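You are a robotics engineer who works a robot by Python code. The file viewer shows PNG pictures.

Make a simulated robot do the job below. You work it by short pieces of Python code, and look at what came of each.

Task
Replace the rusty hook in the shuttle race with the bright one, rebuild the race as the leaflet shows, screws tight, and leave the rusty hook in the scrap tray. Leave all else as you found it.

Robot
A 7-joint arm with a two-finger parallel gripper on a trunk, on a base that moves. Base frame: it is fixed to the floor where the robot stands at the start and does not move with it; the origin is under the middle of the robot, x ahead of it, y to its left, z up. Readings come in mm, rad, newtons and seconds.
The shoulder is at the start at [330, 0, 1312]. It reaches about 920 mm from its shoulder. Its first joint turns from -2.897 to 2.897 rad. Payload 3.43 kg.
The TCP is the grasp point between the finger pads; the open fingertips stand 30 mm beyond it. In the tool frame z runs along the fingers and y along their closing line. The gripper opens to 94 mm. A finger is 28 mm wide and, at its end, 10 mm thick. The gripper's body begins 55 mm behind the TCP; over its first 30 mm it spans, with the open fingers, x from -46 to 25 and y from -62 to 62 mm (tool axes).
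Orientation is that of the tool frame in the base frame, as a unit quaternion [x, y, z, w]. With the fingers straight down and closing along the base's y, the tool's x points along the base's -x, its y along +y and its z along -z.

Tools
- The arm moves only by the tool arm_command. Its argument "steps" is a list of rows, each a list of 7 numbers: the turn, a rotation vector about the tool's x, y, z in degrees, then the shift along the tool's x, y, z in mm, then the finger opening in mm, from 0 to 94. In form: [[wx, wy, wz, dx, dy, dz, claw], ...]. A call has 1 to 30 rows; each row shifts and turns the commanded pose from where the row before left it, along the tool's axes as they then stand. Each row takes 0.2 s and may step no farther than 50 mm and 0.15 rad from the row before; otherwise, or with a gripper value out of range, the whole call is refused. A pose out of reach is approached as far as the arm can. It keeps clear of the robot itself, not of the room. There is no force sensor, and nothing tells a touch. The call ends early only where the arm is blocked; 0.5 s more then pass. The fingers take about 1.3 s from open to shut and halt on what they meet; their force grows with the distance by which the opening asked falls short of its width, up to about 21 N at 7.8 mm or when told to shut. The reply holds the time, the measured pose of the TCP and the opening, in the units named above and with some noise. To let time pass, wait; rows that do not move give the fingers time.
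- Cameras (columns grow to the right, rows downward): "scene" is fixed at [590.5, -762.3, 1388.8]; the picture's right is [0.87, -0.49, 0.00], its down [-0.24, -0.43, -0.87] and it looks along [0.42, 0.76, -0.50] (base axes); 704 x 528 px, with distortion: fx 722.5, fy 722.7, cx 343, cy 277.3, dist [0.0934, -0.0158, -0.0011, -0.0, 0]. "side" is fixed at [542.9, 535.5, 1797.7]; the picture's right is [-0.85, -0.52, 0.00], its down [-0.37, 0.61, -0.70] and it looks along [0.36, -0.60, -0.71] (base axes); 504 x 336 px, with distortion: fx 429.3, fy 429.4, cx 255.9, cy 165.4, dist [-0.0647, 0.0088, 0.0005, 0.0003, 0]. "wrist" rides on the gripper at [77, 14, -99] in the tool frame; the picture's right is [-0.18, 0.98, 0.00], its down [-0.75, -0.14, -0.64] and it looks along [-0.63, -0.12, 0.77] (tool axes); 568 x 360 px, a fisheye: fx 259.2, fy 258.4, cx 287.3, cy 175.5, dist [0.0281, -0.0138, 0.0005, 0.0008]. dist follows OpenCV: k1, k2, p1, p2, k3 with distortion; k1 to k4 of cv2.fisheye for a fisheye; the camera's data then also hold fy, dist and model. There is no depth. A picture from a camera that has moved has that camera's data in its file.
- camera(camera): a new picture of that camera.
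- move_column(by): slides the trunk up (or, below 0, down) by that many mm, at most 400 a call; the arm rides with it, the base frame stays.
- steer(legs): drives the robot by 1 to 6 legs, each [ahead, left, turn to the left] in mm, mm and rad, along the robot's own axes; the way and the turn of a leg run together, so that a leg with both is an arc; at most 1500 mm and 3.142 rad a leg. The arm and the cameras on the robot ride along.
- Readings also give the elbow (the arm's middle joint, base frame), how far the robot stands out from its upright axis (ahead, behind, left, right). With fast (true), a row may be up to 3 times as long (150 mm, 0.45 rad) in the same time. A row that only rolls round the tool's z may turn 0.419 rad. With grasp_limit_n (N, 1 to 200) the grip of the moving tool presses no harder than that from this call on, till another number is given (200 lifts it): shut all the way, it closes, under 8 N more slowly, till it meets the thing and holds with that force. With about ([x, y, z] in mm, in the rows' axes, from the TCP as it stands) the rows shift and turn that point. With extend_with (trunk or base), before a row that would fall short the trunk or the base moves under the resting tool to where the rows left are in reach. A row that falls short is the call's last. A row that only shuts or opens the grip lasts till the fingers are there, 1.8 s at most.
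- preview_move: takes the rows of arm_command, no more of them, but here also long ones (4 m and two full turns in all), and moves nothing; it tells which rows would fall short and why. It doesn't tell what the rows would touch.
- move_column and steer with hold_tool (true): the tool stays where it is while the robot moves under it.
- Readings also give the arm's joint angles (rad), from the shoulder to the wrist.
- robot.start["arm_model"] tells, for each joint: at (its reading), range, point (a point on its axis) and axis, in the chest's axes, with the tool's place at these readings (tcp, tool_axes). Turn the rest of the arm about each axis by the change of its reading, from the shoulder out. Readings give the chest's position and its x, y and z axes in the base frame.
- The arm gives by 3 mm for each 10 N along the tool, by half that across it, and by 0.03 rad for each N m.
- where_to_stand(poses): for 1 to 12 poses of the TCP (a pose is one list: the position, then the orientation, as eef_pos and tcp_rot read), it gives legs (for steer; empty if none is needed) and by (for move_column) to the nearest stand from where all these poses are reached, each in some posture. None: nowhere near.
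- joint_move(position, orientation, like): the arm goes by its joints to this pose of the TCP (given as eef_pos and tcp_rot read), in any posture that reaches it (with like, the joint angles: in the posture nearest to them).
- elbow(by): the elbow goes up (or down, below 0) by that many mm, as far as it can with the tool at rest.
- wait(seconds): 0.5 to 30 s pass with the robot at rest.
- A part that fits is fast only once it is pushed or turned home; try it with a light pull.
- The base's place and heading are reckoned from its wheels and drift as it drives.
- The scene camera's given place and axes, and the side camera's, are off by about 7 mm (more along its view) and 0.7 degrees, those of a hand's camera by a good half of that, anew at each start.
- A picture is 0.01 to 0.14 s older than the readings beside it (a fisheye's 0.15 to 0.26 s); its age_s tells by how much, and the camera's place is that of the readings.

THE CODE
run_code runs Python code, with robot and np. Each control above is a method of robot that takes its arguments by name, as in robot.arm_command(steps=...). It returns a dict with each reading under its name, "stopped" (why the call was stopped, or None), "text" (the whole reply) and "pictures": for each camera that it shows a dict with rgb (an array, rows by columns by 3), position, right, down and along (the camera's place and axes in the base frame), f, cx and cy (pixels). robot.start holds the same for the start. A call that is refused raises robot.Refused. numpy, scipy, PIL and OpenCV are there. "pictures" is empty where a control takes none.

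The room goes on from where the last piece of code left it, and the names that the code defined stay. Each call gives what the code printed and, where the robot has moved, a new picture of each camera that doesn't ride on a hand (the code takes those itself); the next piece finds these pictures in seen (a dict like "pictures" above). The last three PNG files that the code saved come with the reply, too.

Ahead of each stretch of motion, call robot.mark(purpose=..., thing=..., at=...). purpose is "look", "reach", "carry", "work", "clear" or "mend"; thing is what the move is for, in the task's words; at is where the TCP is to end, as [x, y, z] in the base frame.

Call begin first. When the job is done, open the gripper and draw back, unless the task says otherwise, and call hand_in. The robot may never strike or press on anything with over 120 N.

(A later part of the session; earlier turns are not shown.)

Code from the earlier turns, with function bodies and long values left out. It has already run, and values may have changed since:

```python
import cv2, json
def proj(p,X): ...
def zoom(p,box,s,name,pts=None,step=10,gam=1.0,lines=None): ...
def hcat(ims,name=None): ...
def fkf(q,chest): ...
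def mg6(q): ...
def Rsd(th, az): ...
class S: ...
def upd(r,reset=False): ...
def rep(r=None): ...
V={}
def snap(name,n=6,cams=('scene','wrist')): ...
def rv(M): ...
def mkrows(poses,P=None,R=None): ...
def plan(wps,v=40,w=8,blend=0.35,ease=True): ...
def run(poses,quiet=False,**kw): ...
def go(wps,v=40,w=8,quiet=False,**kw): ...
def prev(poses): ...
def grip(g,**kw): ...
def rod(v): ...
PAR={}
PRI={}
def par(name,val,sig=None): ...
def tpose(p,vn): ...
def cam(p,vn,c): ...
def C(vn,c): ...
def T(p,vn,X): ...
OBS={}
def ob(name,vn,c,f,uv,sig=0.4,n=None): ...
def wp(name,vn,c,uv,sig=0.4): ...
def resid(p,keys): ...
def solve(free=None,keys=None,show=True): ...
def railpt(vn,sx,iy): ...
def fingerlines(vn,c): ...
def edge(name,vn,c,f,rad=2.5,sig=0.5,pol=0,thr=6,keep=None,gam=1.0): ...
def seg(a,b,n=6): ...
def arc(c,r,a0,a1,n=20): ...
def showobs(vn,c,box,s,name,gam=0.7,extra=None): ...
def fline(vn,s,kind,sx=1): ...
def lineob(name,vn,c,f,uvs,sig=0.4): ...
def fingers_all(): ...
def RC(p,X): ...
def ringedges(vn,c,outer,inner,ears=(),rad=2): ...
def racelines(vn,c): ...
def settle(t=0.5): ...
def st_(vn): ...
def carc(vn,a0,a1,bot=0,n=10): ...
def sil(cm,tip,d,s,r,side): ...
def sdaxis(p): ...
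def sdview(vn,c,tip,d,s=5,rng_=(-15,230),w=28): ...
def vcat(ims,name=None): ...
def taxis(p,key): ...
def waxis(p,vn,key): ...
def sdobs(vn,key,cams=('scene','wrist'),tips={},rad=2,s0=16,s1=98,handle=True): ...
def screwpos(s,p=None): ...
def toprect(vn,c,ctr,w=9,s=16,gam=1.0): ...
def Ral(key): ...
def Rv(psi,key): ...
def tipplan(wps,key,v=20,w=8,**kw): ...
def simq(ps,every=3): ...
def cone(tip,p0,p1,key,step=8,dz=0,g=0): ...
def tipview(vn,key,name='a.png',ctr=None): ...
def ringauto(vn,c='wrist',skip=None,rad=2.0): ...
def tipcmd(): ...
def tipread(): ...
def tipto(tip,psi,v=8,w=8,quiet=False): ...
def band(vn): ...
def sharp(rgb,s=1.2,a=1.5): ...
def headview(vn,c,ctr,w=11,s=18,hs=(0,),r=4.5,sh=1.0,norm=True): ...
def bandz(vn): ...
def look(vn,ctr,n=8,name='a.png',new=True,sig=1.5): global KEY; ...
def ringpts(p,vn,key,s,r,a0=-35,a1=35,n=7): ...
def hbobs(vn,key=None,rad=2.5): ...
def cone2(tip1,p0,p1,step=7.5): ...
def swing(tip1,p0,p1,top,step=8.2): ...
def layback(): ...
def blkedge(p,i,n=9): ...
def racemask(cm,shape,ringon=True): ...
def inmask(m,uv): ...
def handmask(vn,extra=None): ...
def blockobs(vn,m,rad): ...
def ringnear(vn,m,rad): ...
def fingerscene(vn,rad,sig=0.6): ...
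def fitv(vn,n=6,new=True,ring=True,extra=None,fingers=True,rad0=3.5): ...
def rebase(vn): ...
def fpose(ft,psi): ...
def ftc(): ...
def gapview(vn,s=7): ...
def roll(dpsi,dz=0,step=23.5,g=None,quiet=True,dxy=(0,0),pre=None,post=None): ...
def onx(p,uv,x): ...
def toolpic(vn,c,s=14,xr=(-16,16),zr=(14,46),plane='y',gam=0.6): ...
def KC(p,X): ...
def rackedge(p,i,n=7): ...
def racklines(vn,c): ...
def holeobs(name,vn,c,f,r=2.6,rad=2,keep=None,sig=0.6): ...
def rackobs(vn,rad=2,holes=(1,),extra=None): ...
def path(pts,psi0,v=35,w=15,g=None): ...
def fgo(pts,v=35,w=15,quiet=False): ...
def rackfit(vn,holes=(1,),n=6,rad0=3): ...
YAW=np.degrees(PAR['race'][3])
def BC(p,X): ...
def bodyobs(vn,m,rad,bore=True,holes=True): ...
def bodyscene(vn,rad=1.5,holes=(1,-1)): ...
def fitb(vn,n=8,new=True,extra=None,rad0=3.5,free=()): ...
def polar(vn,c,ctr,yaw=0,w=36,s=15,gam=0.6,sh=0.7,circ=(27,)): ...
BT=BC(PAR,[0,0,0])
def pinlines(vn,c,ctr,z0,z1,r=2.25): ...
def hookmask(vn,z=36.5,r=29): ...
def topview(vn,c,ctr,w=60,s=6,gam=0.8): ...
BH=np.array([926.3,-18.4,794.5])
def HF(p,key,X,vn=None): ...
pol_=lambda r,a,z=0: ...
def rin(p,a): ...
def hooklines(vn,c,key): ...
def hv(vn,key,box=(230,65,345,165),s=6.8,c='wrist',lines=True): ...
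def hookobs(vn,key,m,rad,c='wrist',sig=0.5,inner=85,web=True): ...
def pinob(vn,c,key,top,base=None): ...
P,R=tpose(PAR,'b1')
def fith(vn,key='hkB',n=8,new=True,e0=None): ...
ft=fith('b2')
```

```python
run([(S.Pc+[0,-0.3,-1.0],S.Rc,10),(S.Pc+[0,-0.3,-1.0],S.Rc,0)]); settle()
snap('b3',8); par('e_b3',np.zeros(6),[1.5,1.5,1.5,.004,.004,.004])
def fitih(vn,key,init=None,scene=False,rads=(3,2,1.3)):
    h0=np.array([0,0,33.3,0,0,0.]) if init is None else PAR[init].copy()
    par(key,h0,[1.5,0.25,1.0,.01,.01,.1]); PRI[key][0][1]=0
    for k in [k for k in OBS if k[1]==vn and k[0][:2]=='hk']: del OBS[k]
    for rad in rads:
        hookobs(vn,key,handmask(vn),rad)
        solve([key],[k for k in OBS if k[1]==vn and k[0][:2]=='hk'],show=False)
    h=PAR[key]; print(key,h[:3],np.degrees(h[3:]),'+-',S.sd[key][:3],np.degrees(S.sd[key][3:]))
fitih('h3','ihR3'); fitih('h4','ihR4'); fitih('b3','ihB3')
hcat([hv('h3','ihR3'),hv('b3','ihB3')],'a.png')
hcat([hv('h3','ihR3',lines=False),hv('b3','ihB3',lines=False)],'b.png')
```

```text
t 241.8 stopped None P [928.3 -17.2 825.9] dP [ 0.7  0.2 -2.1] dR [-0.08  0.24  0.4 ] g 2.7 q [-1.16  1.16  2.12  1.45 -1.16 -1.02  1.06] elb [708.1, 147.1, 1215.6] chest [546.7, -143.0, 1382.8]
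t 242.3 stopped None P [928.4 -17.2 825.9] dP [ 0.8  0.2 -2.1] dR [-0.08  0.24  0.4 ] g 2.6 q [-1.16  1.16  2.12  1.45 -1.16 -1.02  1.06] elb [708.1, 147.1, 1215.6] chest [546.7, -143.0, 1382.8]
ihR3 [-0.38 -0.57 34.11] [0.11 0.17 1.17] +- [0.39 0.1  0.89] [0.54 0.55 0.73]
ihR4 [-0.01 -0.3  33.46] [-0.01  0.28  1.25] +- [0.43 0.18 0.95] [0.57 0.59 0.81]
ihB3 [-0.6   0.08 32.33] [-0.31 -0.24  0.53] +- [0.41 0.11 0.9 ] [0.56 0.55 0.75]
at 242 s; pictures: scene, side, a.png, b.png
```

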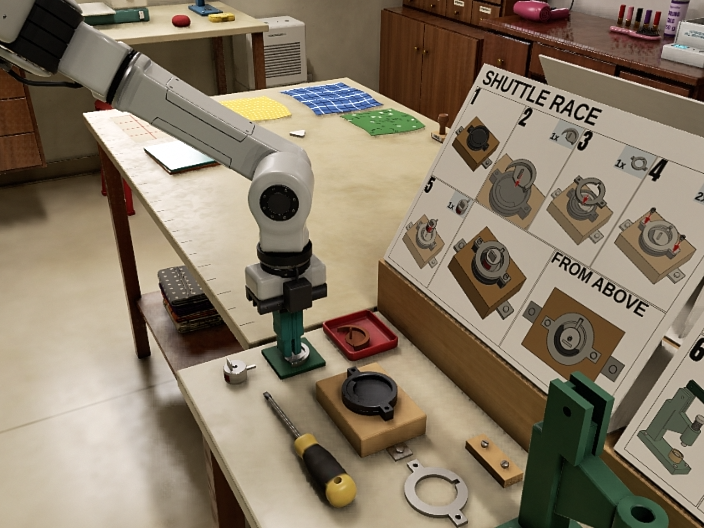

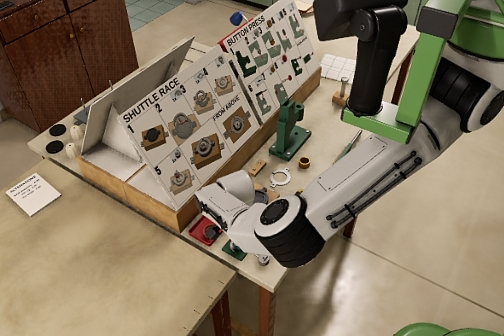

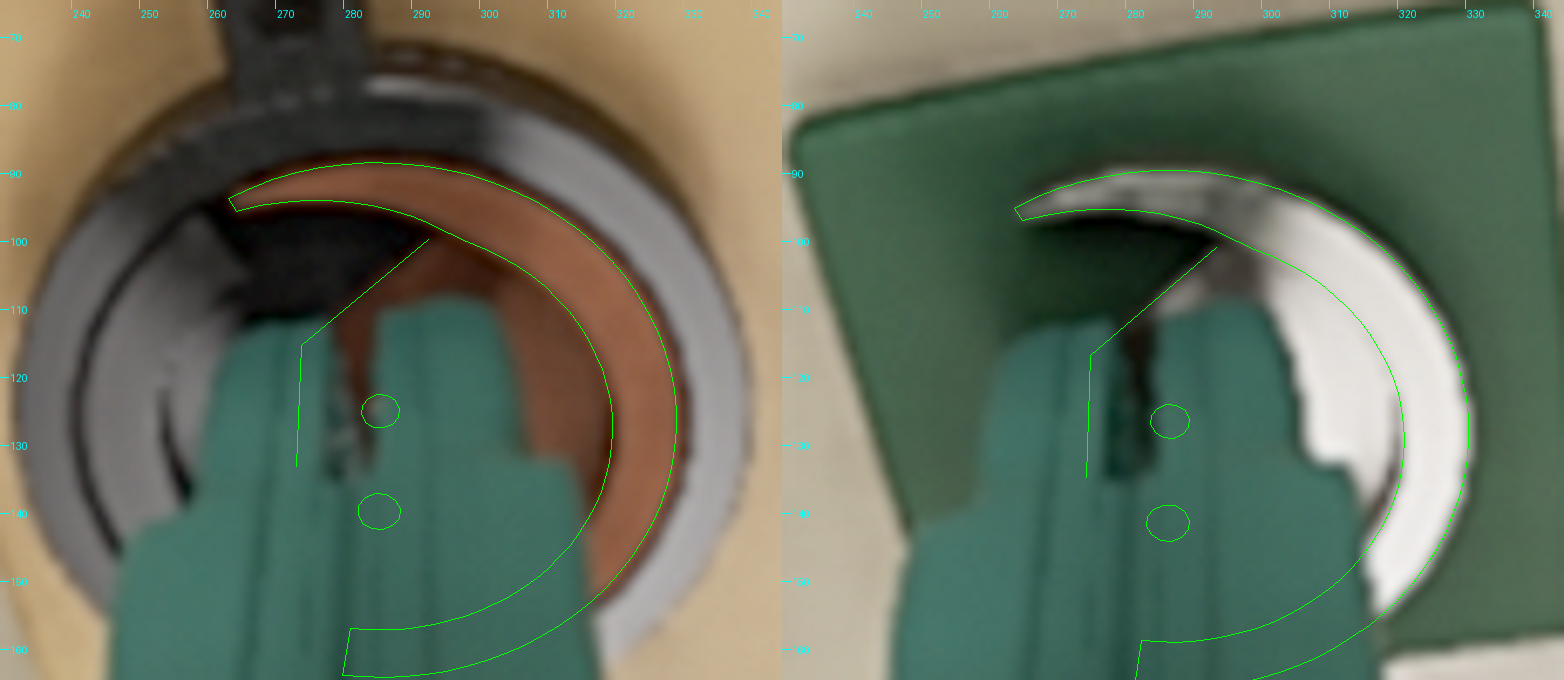

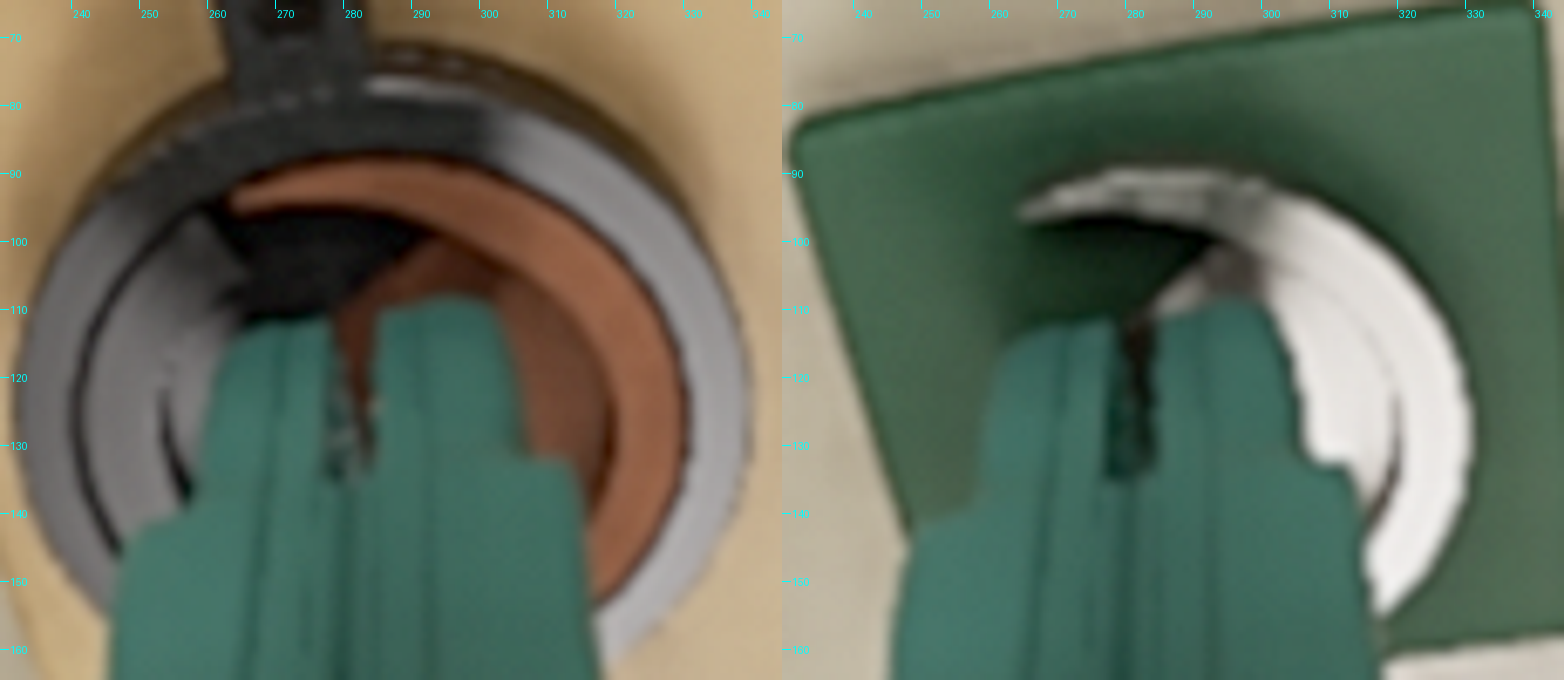

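```python
robot.mark(purpose="carry",thing="bright hook",at=[962.2,-168.8,855.7])
p0=ftc()
fgo([(p0+[0,0,12],-91.7,0,10),(p0+[6,-22,50],-91.7,0),([960,-158,853],-91.7,0),([962.6,-167.8,848],-91.7,0,15),([962.6,-167.8,840],-91.7,0,8)],v=35); settle()
snap('b4',8); par('e_b4',np.zeros(6))
def hookmask(vn,key):
    cm=C(vn,'wrist'); m=np.zeros((360,568),np.uint8); a=np.arange(-112,113,8.)
    X=np.r_[pol_(27.5,a,0.5),pol_(27.5,a,-9.5)]
    cv2.fillConvexPoly(m,cv2.convexHull(proj(cm,HF(PAR,key,X,vn)).round().astype(np.int32)),1); return cv2.dilate(m,np.ones((3,3),np.uint8))
def hookstate(vn,key,init):
    fitih(vn,key,init); sv={k:OBS[k] for k in OBS if k[1]==vn and k[0][:2]=='hk'}
    fitb(vn,new=False,extra=hookmask(vn,key)); 
    O=HF(PAR,key,[[0,0,0]],vn)[0]; ex=HF(PAR,key,[[1,0,0]],vn)[0]-O; ez=HF(PAR,key,[[0,0,1]],vn)[0]-O
    print('hook centre rel body top',O-BT,'yaw',np.degrees(np.arctan2(ex[1],ex[0])),'tilt',np.degrees(ez[:2])); return O
hookstate('b4','ihB4','ihB3')
def borelines(vn,c): return [proj(C(vn,c),BC(PAR,pol_(r,np.arange(0,361,6.)))) for r in (27.3,33.6)]
hcat([zoom({'rgb':sharp(V['b4']['wrist']['rgb'],1.3,0.6)},(225,55,345,175),6.6,None,gam=0.6,lines=hooklines('b4','wrist','ihB4')+borelines('b4','wrist')),zoom({'rgb':sharp(V['b4']['scene']['rgb'],1.3,0.6)},(335,352,405,422),11.3,None,gam=0.6,lines=hooklines('b4','scene','ihB4')+borelines('b4','scene'))],'a.png')
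hcat([zoom({'rgb':sharp(V['b4']['wrist']['rgb'],1.3,0.6)},(225,55,345,175),6.6,None,gam=0.6),zoom({'rgb':sharp(V['b4']['scene']['rgb'],1.3,0.6)},(335,352,405,422),11.3,None,gam=0.6)],'b.png')
```

```text
t 244.8 stopped None P [ 965.8 -169.5  867.4] dP [ 3.2 -1.7 -2.6] dR [-0.08  0.24  0.4 ] g 2.6 q [-0.83  1.13  1.97  1.51 -1.13 -1.18  0.74] elb [794.5, 75.6, 1213.0] chest [546.7, -143.0, 1382.9]
t 245.3 stopped None P [ 965.7 -169.5  867.4] dP [ 3.1 -1.7 -2.6] dR [-0.08  0.24  0.4 ] g 2.6 q [-0.83  1.13  1.97  1.51 -1.13 -1.18  0.74] elb [794.5, 75.6, 1213.0] chest [546.7, -143.0, 1382.9]
ihB4 [-0.63 -0.12 32.62] [-0.35 -0.27  0.6 ] +- [0.38 0.1  0.82] [0.54 0.53 0.74]
b4 fingertip [ 964.09 -169.8   838.  ] +- [0.19 0.18 0.25] | true-cmd [ 1.49 -2.   -2.  ] [-0.17  0.05  0.36]
hook centre rel body top [ 1.63 -1.19 12.32] yaw -1.9358325113855563 tilt [-0.29  0.45]
at 245 s; pictures: scene, side, a.png, b.png
```

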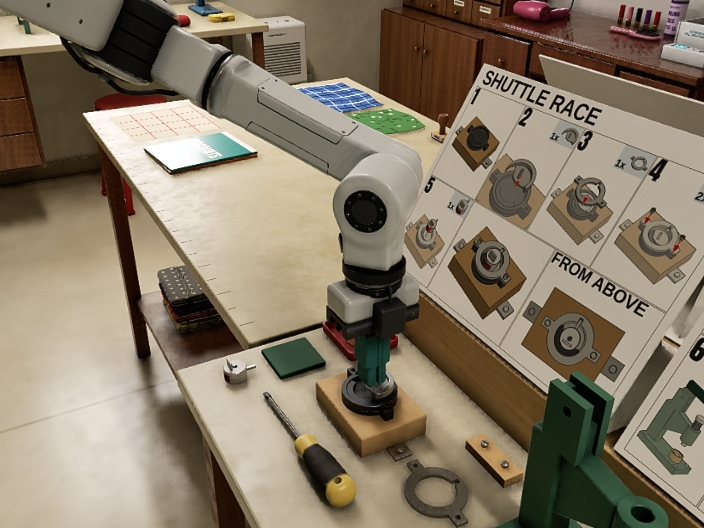

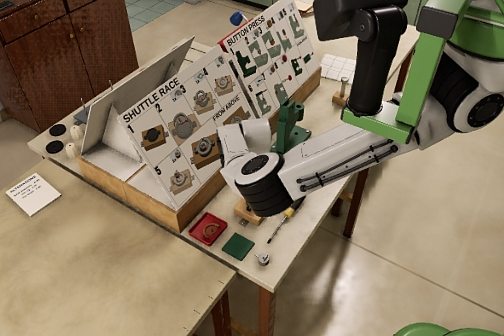

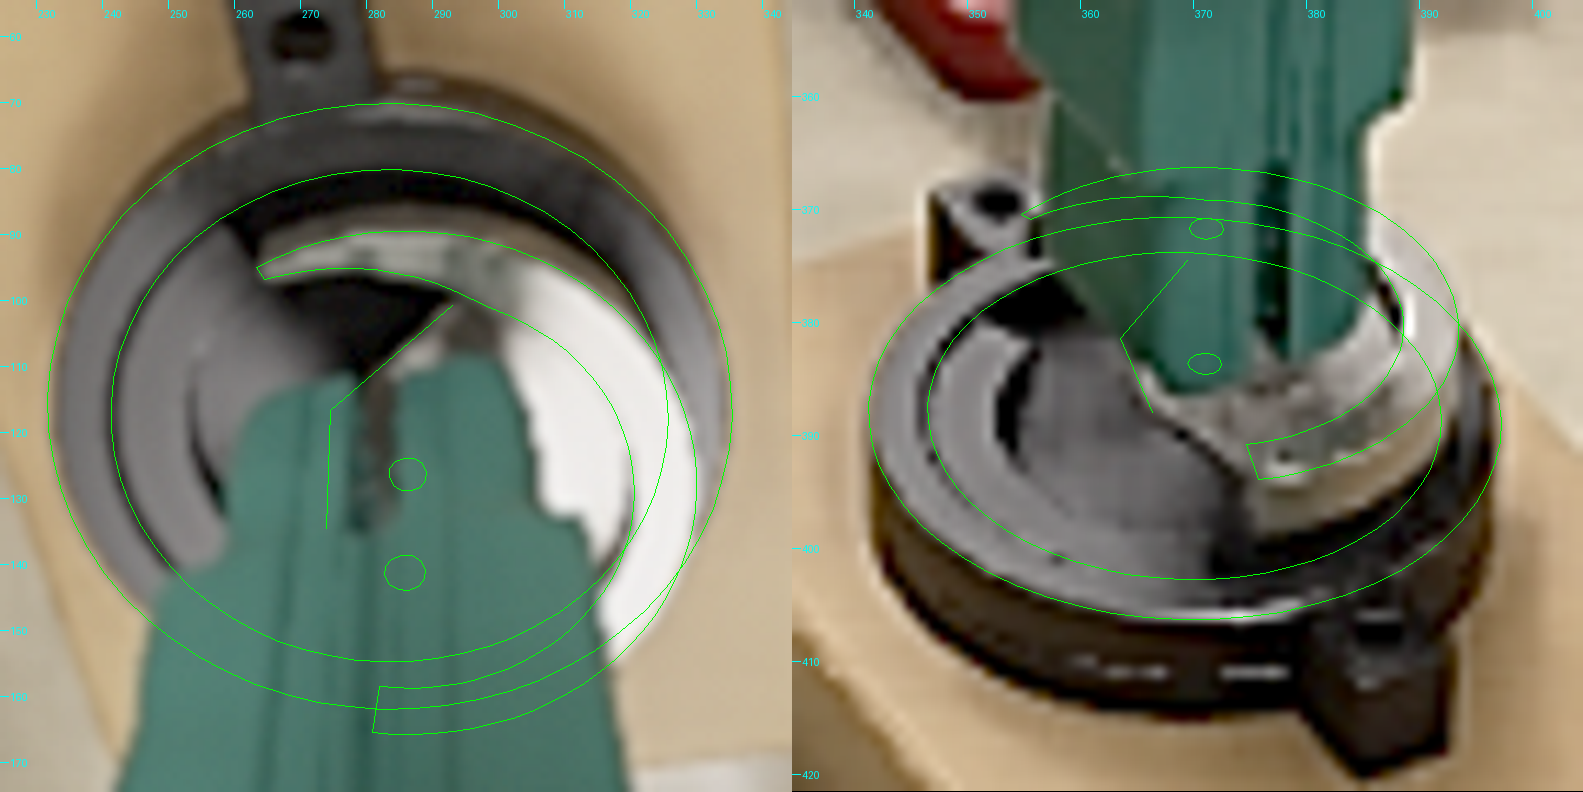

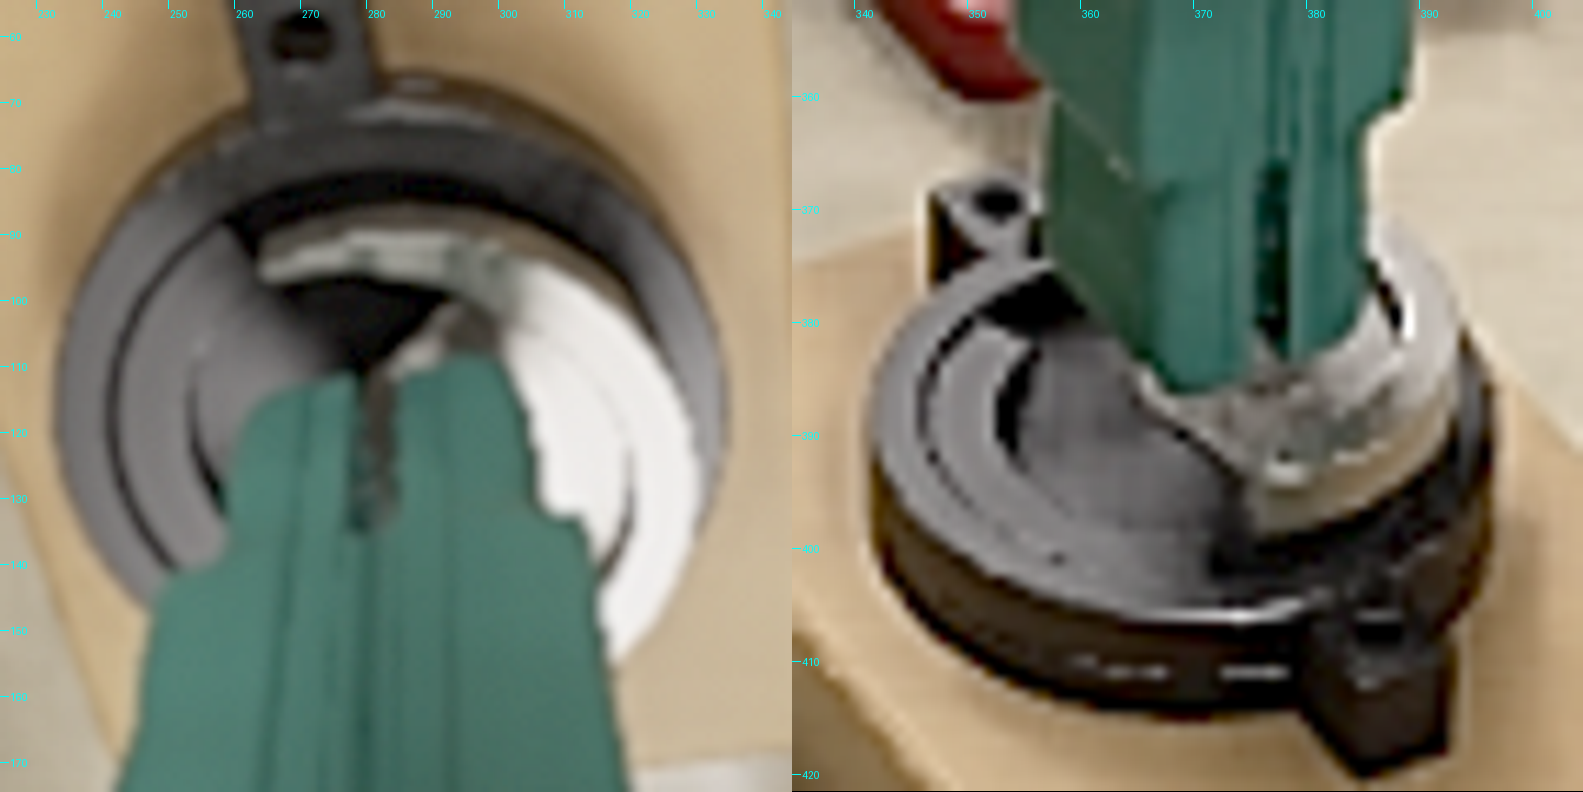

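```python
go([(S.Pc+[-1.9,1.1,-2.5],None,0,3)]); settle()
snap('b5',8); par('e_b5',np.zeros(6)); O=hookstate('b5','ihB5','ihB4')
def hpics(vn,key):
    hcat([zoom({'rgb':sharp(V[vn]['wrist']['rgb'],1.3,0.6)},(225,55,345,175),6.6,None,gam=0.6),zoom({'rgb':sharp(V[vn]['scene']['rgb'],1.3,0.6)},(335,352,405,422),11.3,None,gam=0.6)],'b.png')
    hcat([zoom({'rgb':sharp(V[vn]['wrist']['rgb'],1.3,0.6)},(225,55,345,175),6.6,None,gam=0.6,lines=hooklines(vn,'wrist',key)+borelines(vn,'wrist')),zoom({'rgb':sharp(V[vn]['scene']['rgb'],1.3,0.6)},(335,352,405,422),11.3,None,gam=0.6,lines=hooklines(vn,'scene',key)+borelines(vn,'scene'))],'a.png')
hpics('b5','ihB5')
```

```text
t 246.2 stopped None P [ 961.  -168.6  866.3] dP [ 0.3 -1.9 -1.2] dR [-0.08  0.24  0.4 ] g 2.6 q [-0.84  1.13  1.98  1.52 -1.12 -1.18  0.73] elb [791.5, 77.5, 1214.6] chest [546.7, -143.0, 1382.9]
t 246.7 stopped None P [ 960.9 -168.8  866.2] dP [ 0.2 -2.1 -1.3] dR [-0.08  0.24  0.4 ] g 2.6 q [-0.84  1.13  1.98  1.52 -1.12 -1.18  0.73] elb [791.5, 77.5, 1214.6] chest [546.7, -143.0, 1382.9]
ihB5 [-0.69 -0.04 32.74] [-0.4  -0.19  0.43] +- [0.37 0.1  0.82] [0.54 0.54 0.74]
b5 fingertip [ 960.04 -168.18  836.11] +- [0.19 0.18 0.24] | true-cmd [-0.66 -1.48 -1.39] [-0.19  0.05  0.34]
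hook centre rel body top [-2.34  0.37 10.3 ] yaw -1.7800170391026509 tilt [-0.35  0.39]
at 247 s; pictures: scene, side, b.png, a.png
```

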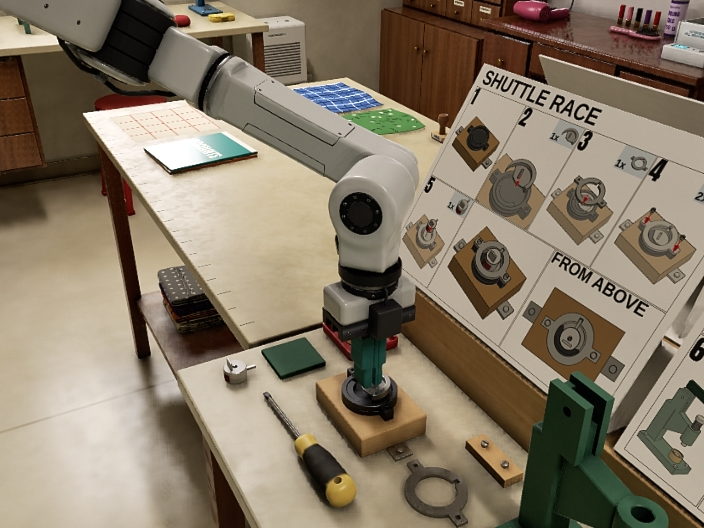

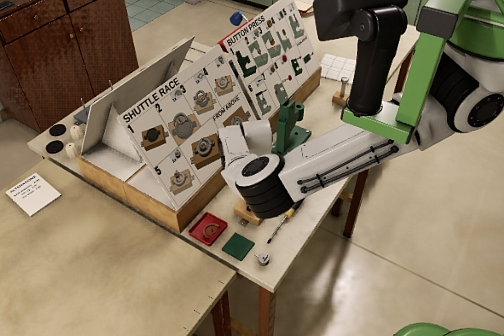

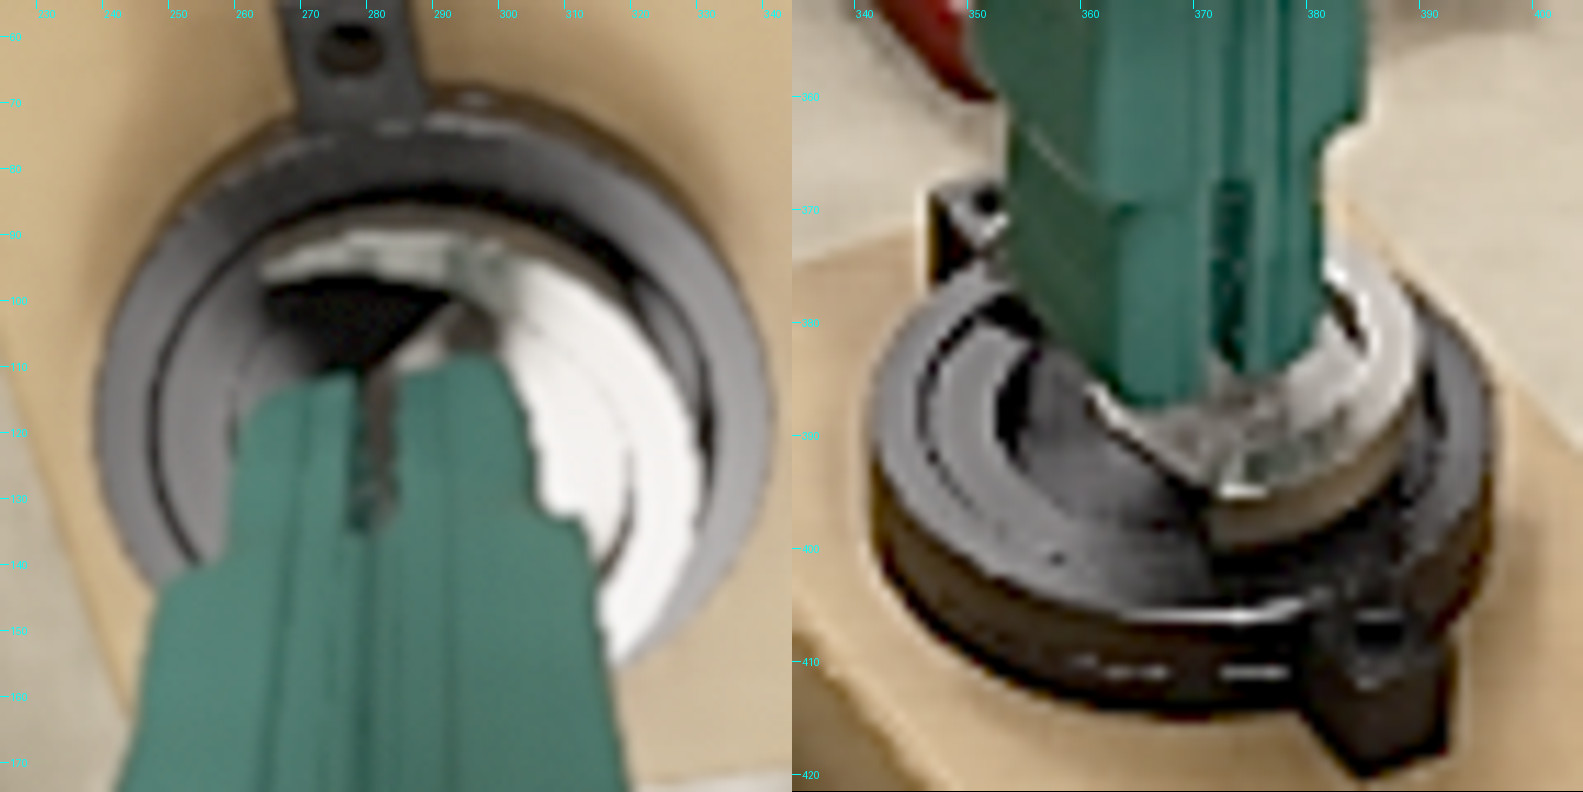

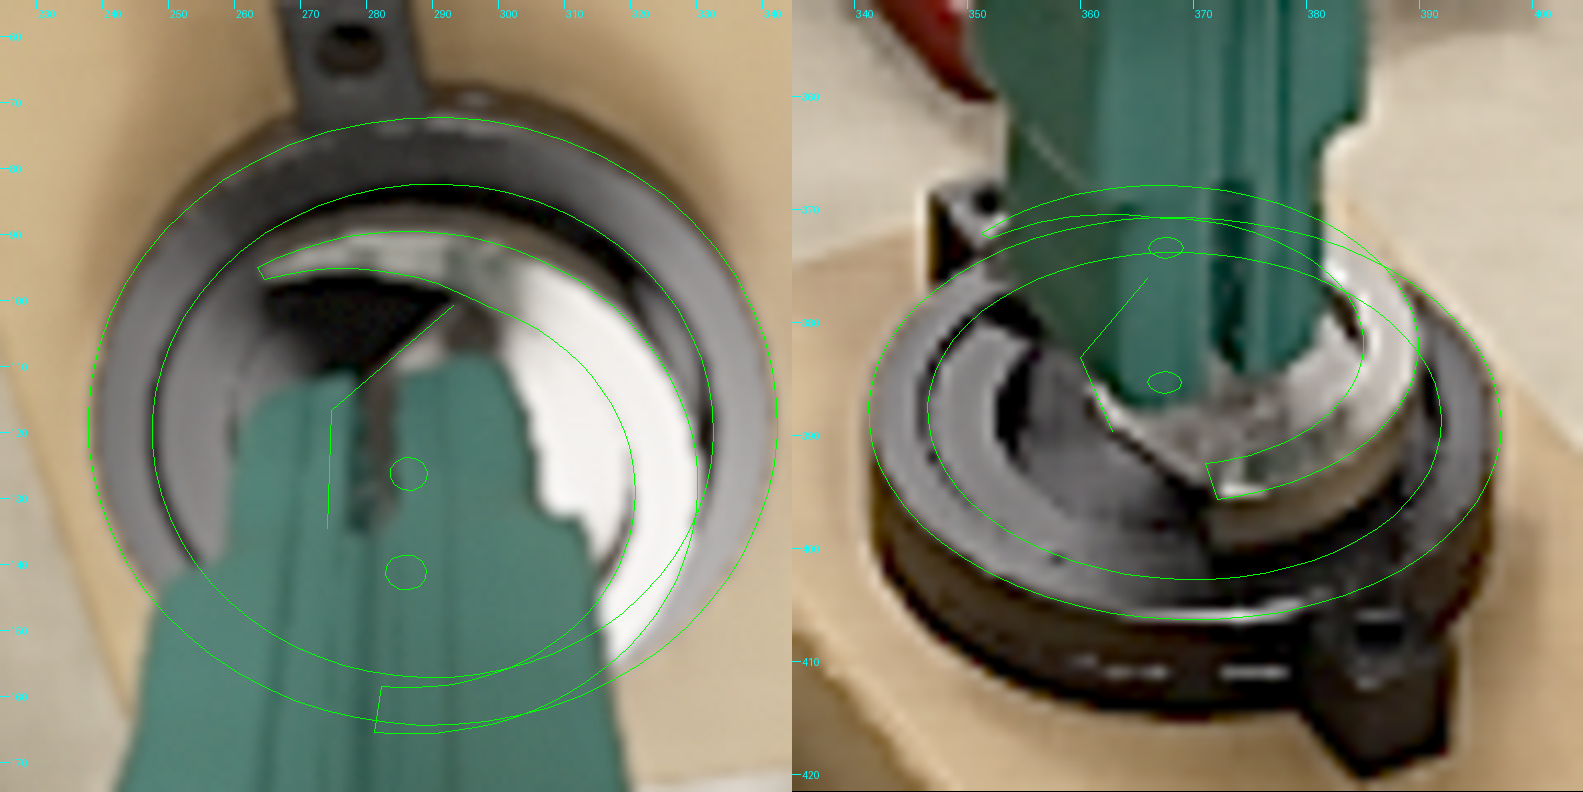

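```python
go([(S.Pc+[1.8,-0.55,-1.2],None,0,2)]); settle()
snap('b6',8); par('e_b6',np.zeros(6)); O=hookstate('b6','ihB6','ihB5'); hpics('b6','ihB6')
```

```text
t 247.5 stopped None P [ 963.7 -170.3  864.3] dP [ 1.2  -3.05 -2.  ] dR [-0.16  0.33  0.4 ] g 2.6 q [-0.84  1.13  1.98  1.5  -1.12 -1.18  0.74] elb [793.7, 74.8, 1212.4] chest [546.7, -143.0, 1382.9]
t 248.0 stopped None P [ 963.7 -170.4  864.3] dP [ 1.2  -3.15 -2.  ] dR [-0.08  0.24  0.4 ] g 2.6 q [-0.84  1.13  1.98  1.51 -1.12 -1.18  0.74] elb [793.7, 74.8, 1212.4] chest [546.7, -143.0, 1382.9]
ihB6 [-0.74 -0.05 32.93] [-0.4  -0.25  0.46] +- [0.37 0.1  0.82] [0.54 0.53 0.74]
b6 fingertip [ 962.82 -168.96  835.05] +- [0.19 0.17 0.24] | true-cmd [ 0.32 -1.71 -1.25] [-0.03  0.1   0.43]
hook centre rel body top [ 0.43 -0.45  9.05] yaw -1.7286314360420028 tilt [-0.29  0.29]
at 248 s; pictures: scene, side, b.png, a.png
```

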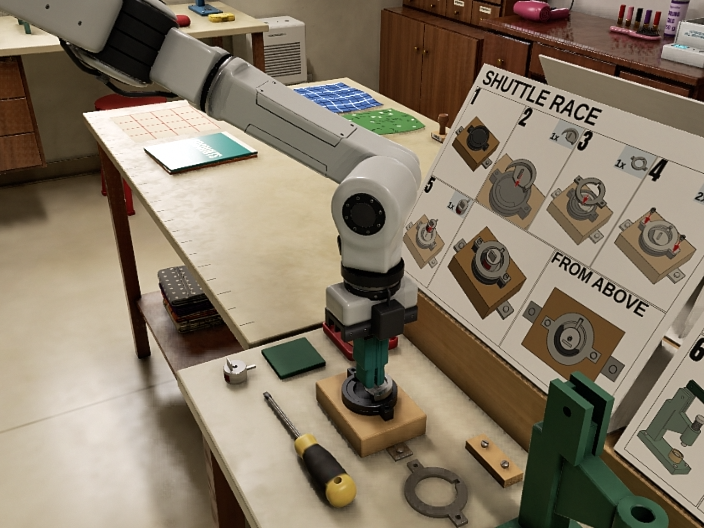

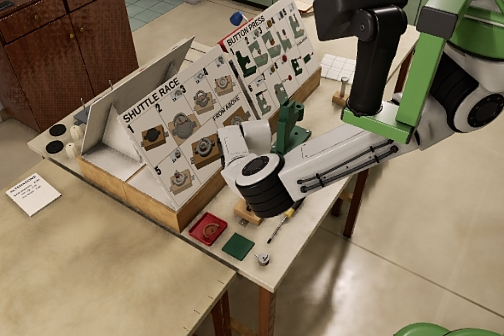

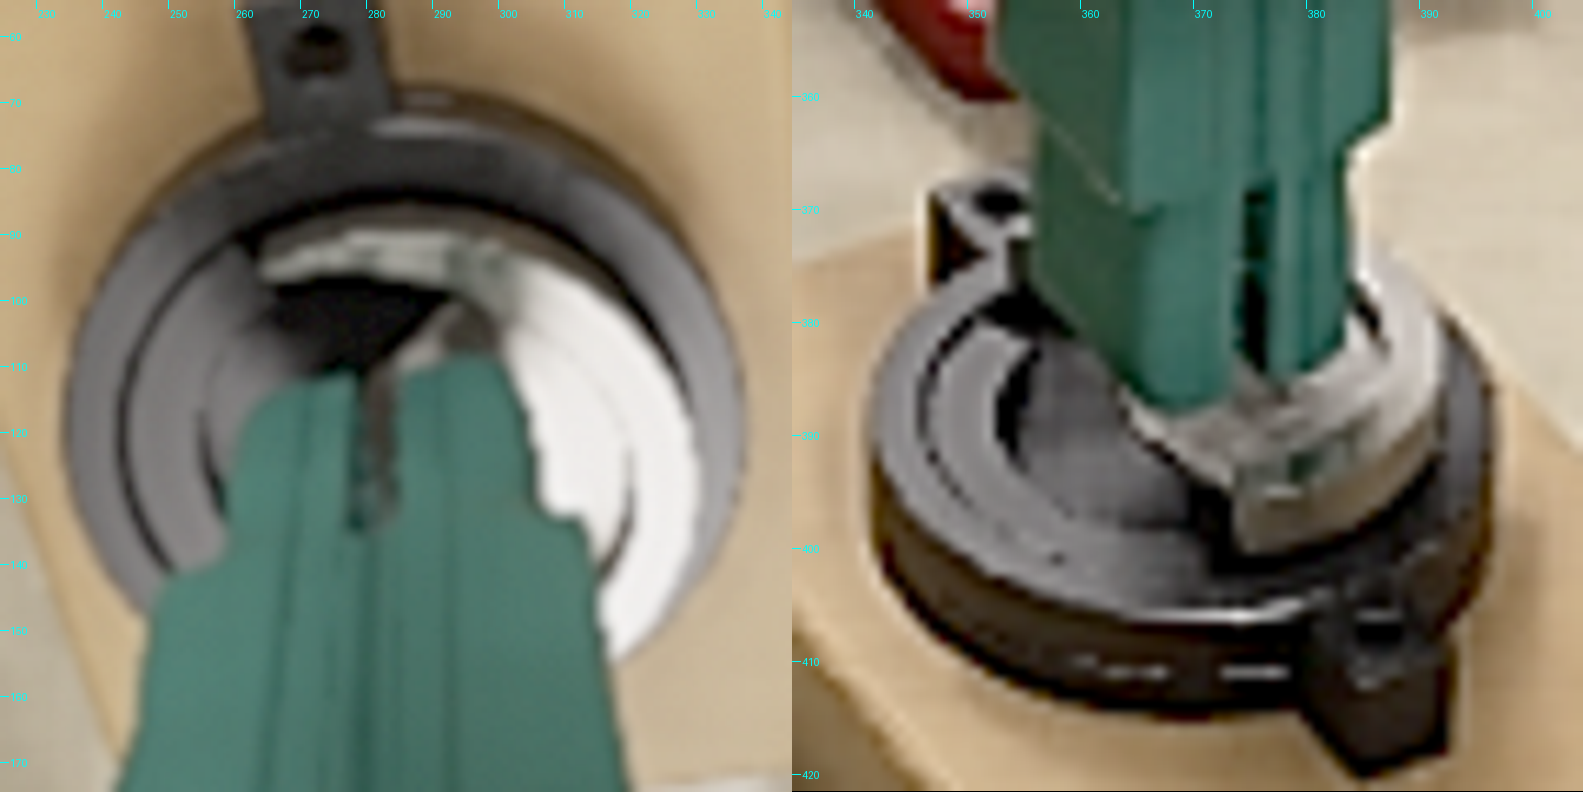

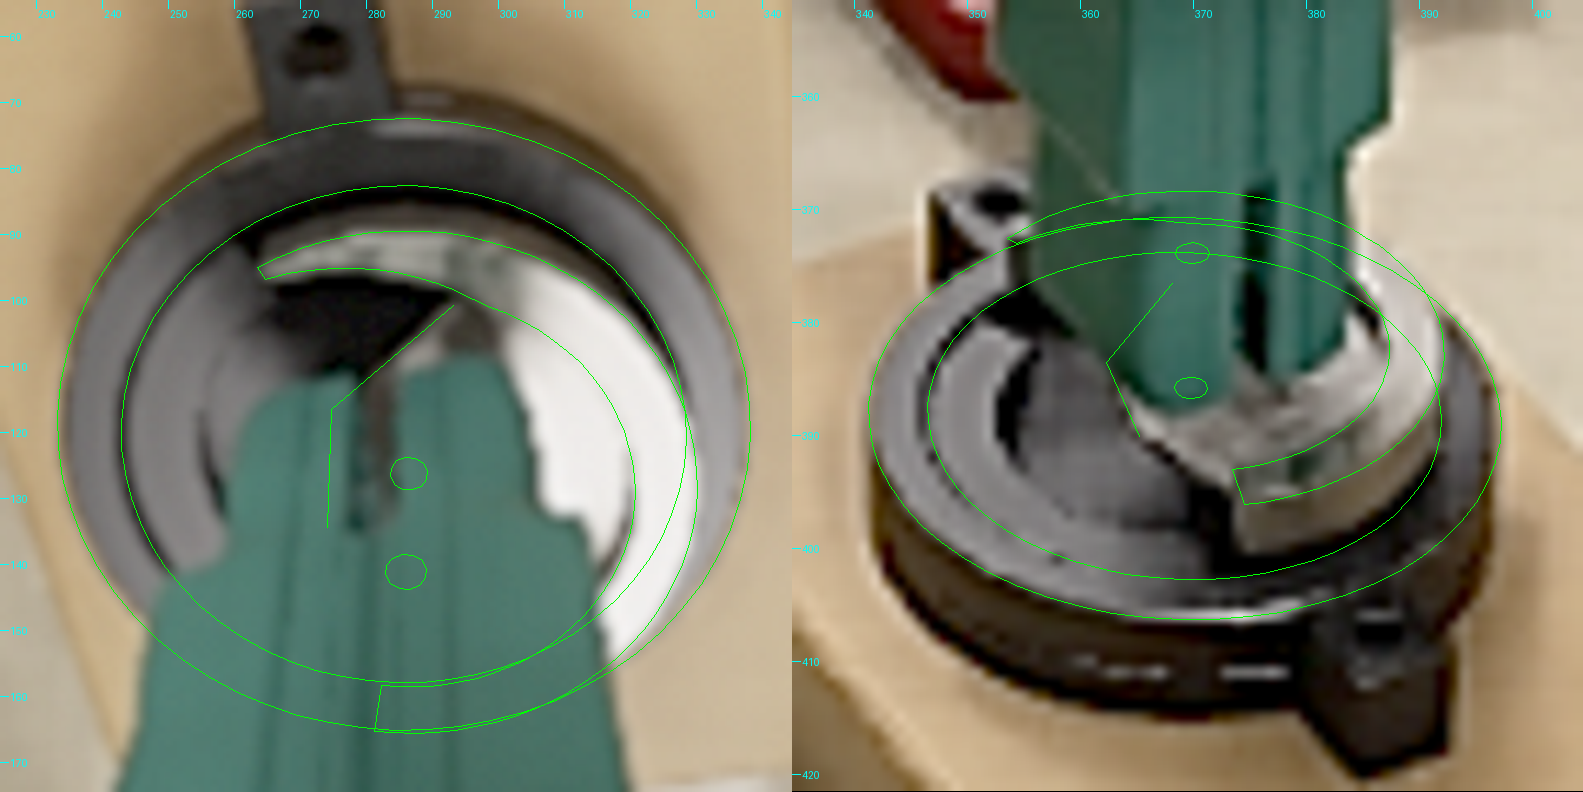

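```python
go([(S.Pc+[-0.35,0.25,-1.0],None,0,1.5),(S.Pc+[-0.35,0.25,-4.0],None,0,1.5)]); settle()
snap('b7',8); par('e_b7',np.zeros(6)); O=hookstate('b7','ihB7','ihB6'); hpics('b7','ihB7')
```

```text
t 249.3 stopped None P [ 963.6 -168.5  861.5] dP [ 1.45 -1.5  -0.8 ] dR [-0.08  0.24  0.4 ] g 2.6 q [-0.84  1.12  1.98  1.5  -1.12 -1.17  0.74] elb [791.1, 74.9, 1208.5] chest [546.7, -143.0, 1382.9]
t 249.8 stopped None P [ 963.6 -168.5  861.5] dP [ 1.45 -1.5  -0.8 ] dR [-0.08  0.24  0.4 ] g 2.6 q [-0.84  1.12  1.98  1.5  -1.12 -1.17  0.74] elb [791.1, 74.9, 1208.5] chest [546.7, -143.0, 1382.9]
ihB7 [-0.8  -0.04 33.13] [-0.35 -0.32 -0.12] +- [0.37 0.1  0.82] [0.54 0.54 0.73]
b7 fingertip [ 962.16 -168.15  831.1 ] +- [0.19 0.16 0.23] | true-cmd [ 0.01 -1.15 -1.2 ] [-0.13 -0.03  0.33]
hook centre rel body top [-0.21  0.28  4.91] yaw -1.2471671300728076 tilt [-0.38  0.46]
at 250 s; pictures: scene, side, b.png, a.png
```

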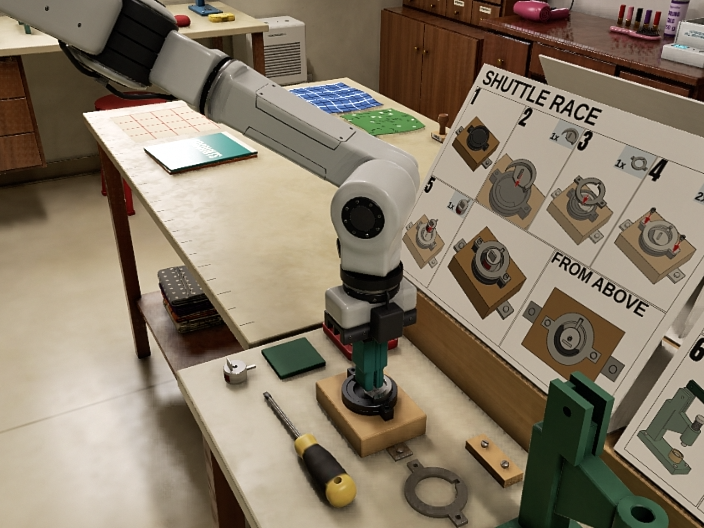

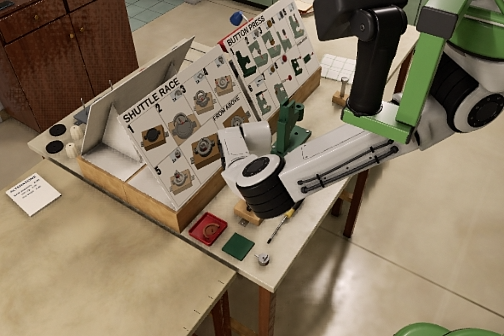

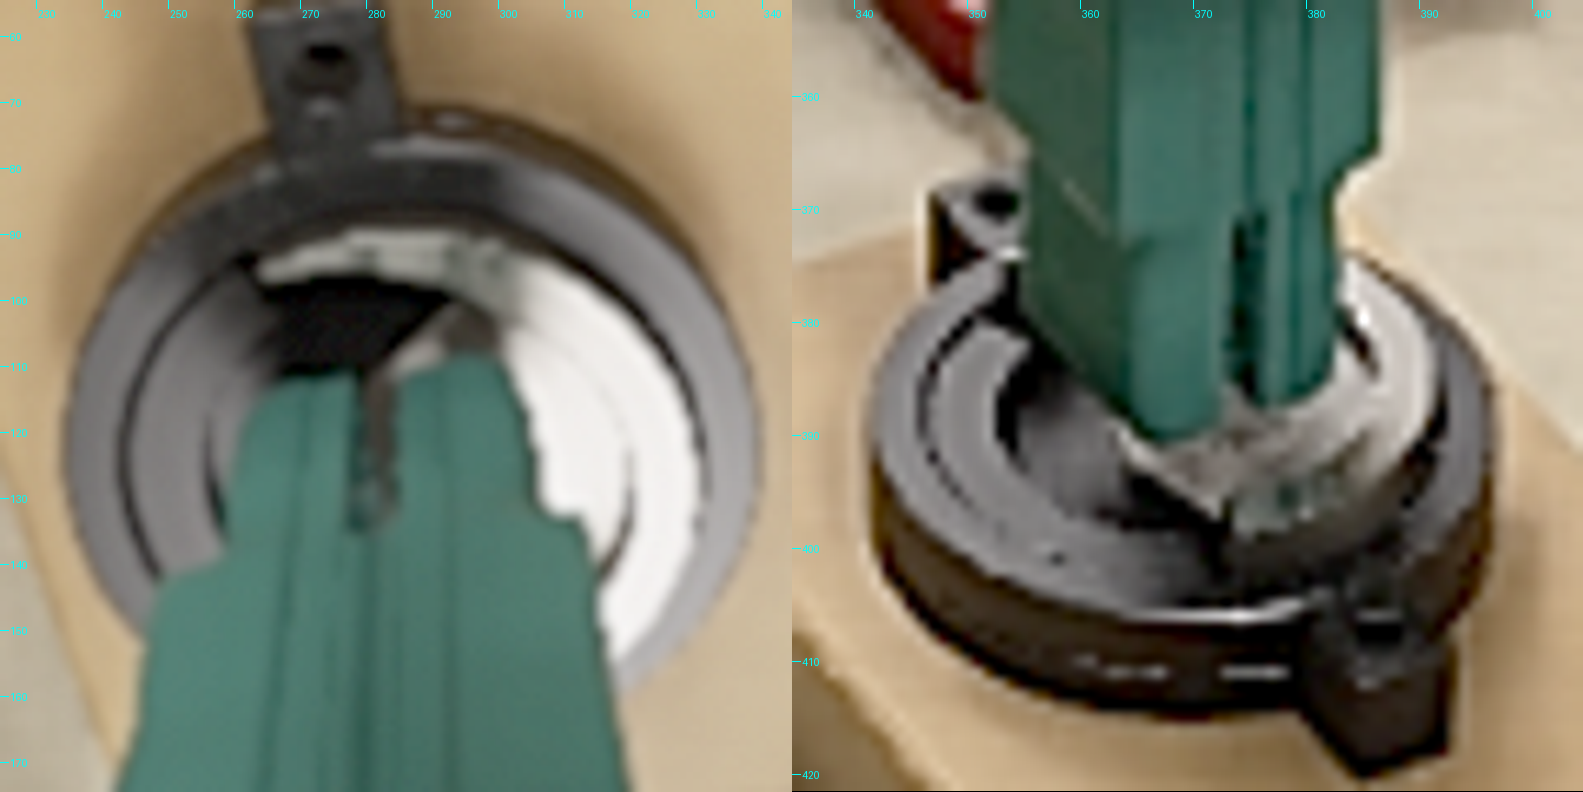

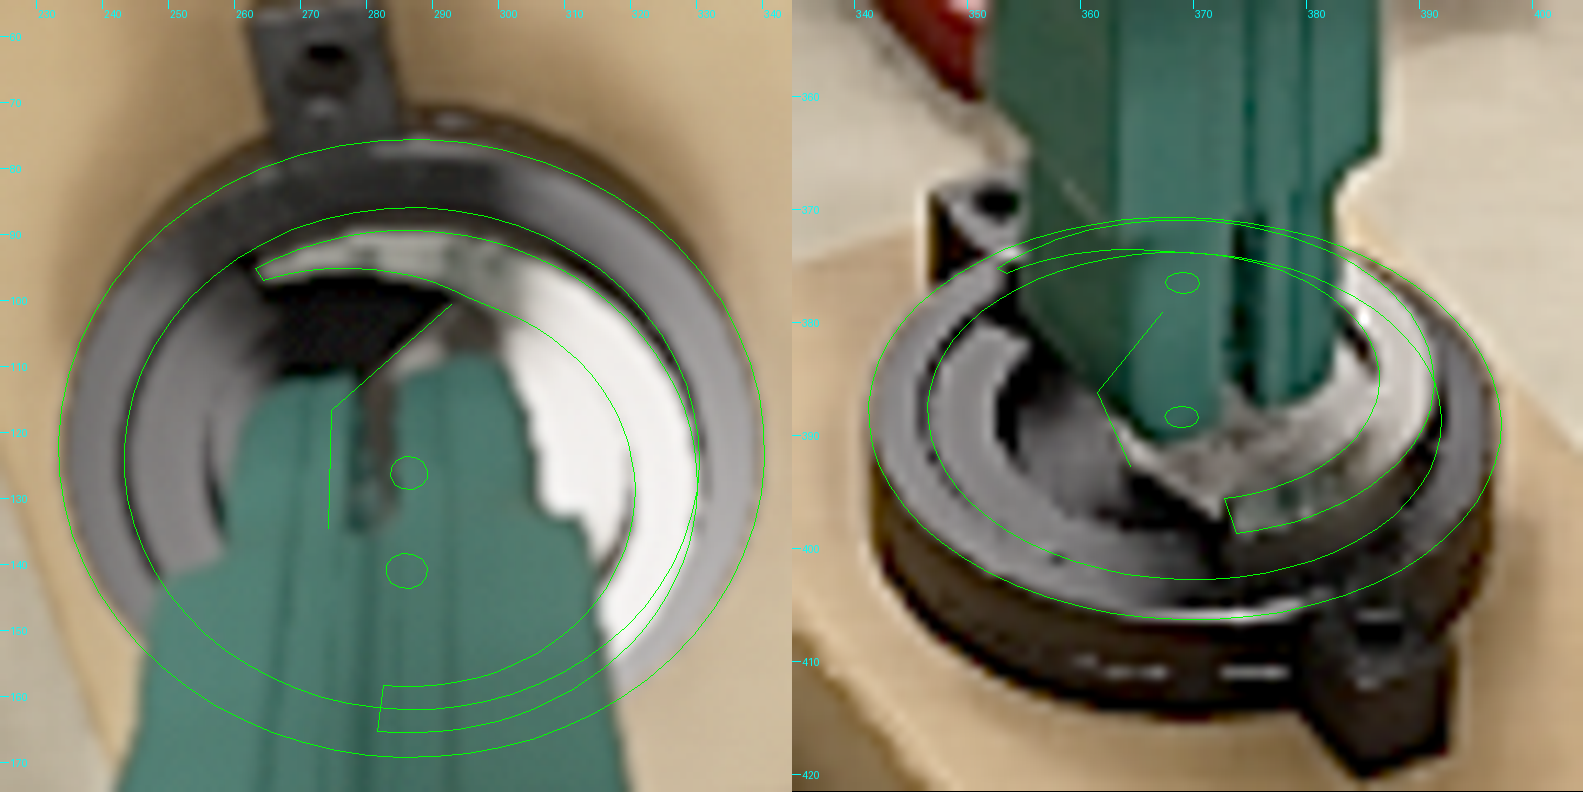

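```python
go([(S.Pc+[0,-0.1,-6.5],None,0,2)]); settle()
snap('b8',8); par('e_b8',np.zeros(6)); O=hookstate('b8','ihB8','ihB7'); hpics('b8','ihB8')
```

```text
t 250.9 stopped None P [ 961.4 -168.5  854.8] dP [-0.75 -1.4  -1.  ] dR [-0.08  0.24  0.4 ] g 2.6 q [-0.84  1.11  1.98  1.49 -1.11 -1.16  0.75] elb [792.7, 74.2, 1206.3] chest [546.6, -143.0, 1383.0]
t 251.4 stopped None P [ 961.4 -168.5  854.8] dP [-0.75 -1.4  -1.  ] dR [-0.08  0.24  0.4 ] g 2.6 q [-0.84  1.11  1.98  1.49 -1.11 -1.16  0.75] elb [792.7, 74.2, 1206.3] chest [546.7, -143.0, 1382.9]
ihB8 [-0.82  0.19 32.64] [-0.64 -0.41 -0.22] +- [0.38 0.1  0.84] [0.56 0.54 0.73]
b8 fingertip [ 961.34 -168.45  825.24] +- [0.17 0.16 0.22] | true-cmd [-0.81 -1.35 -0.56] [-0.09  0.04  0.31]
hook centre rel body top [-0.81 -0.04 -0.46] yaw -1.1683455219058705 tilt [-0.6   0.51]
at 251 s; pictures: scene, side, b.png, a.png
```

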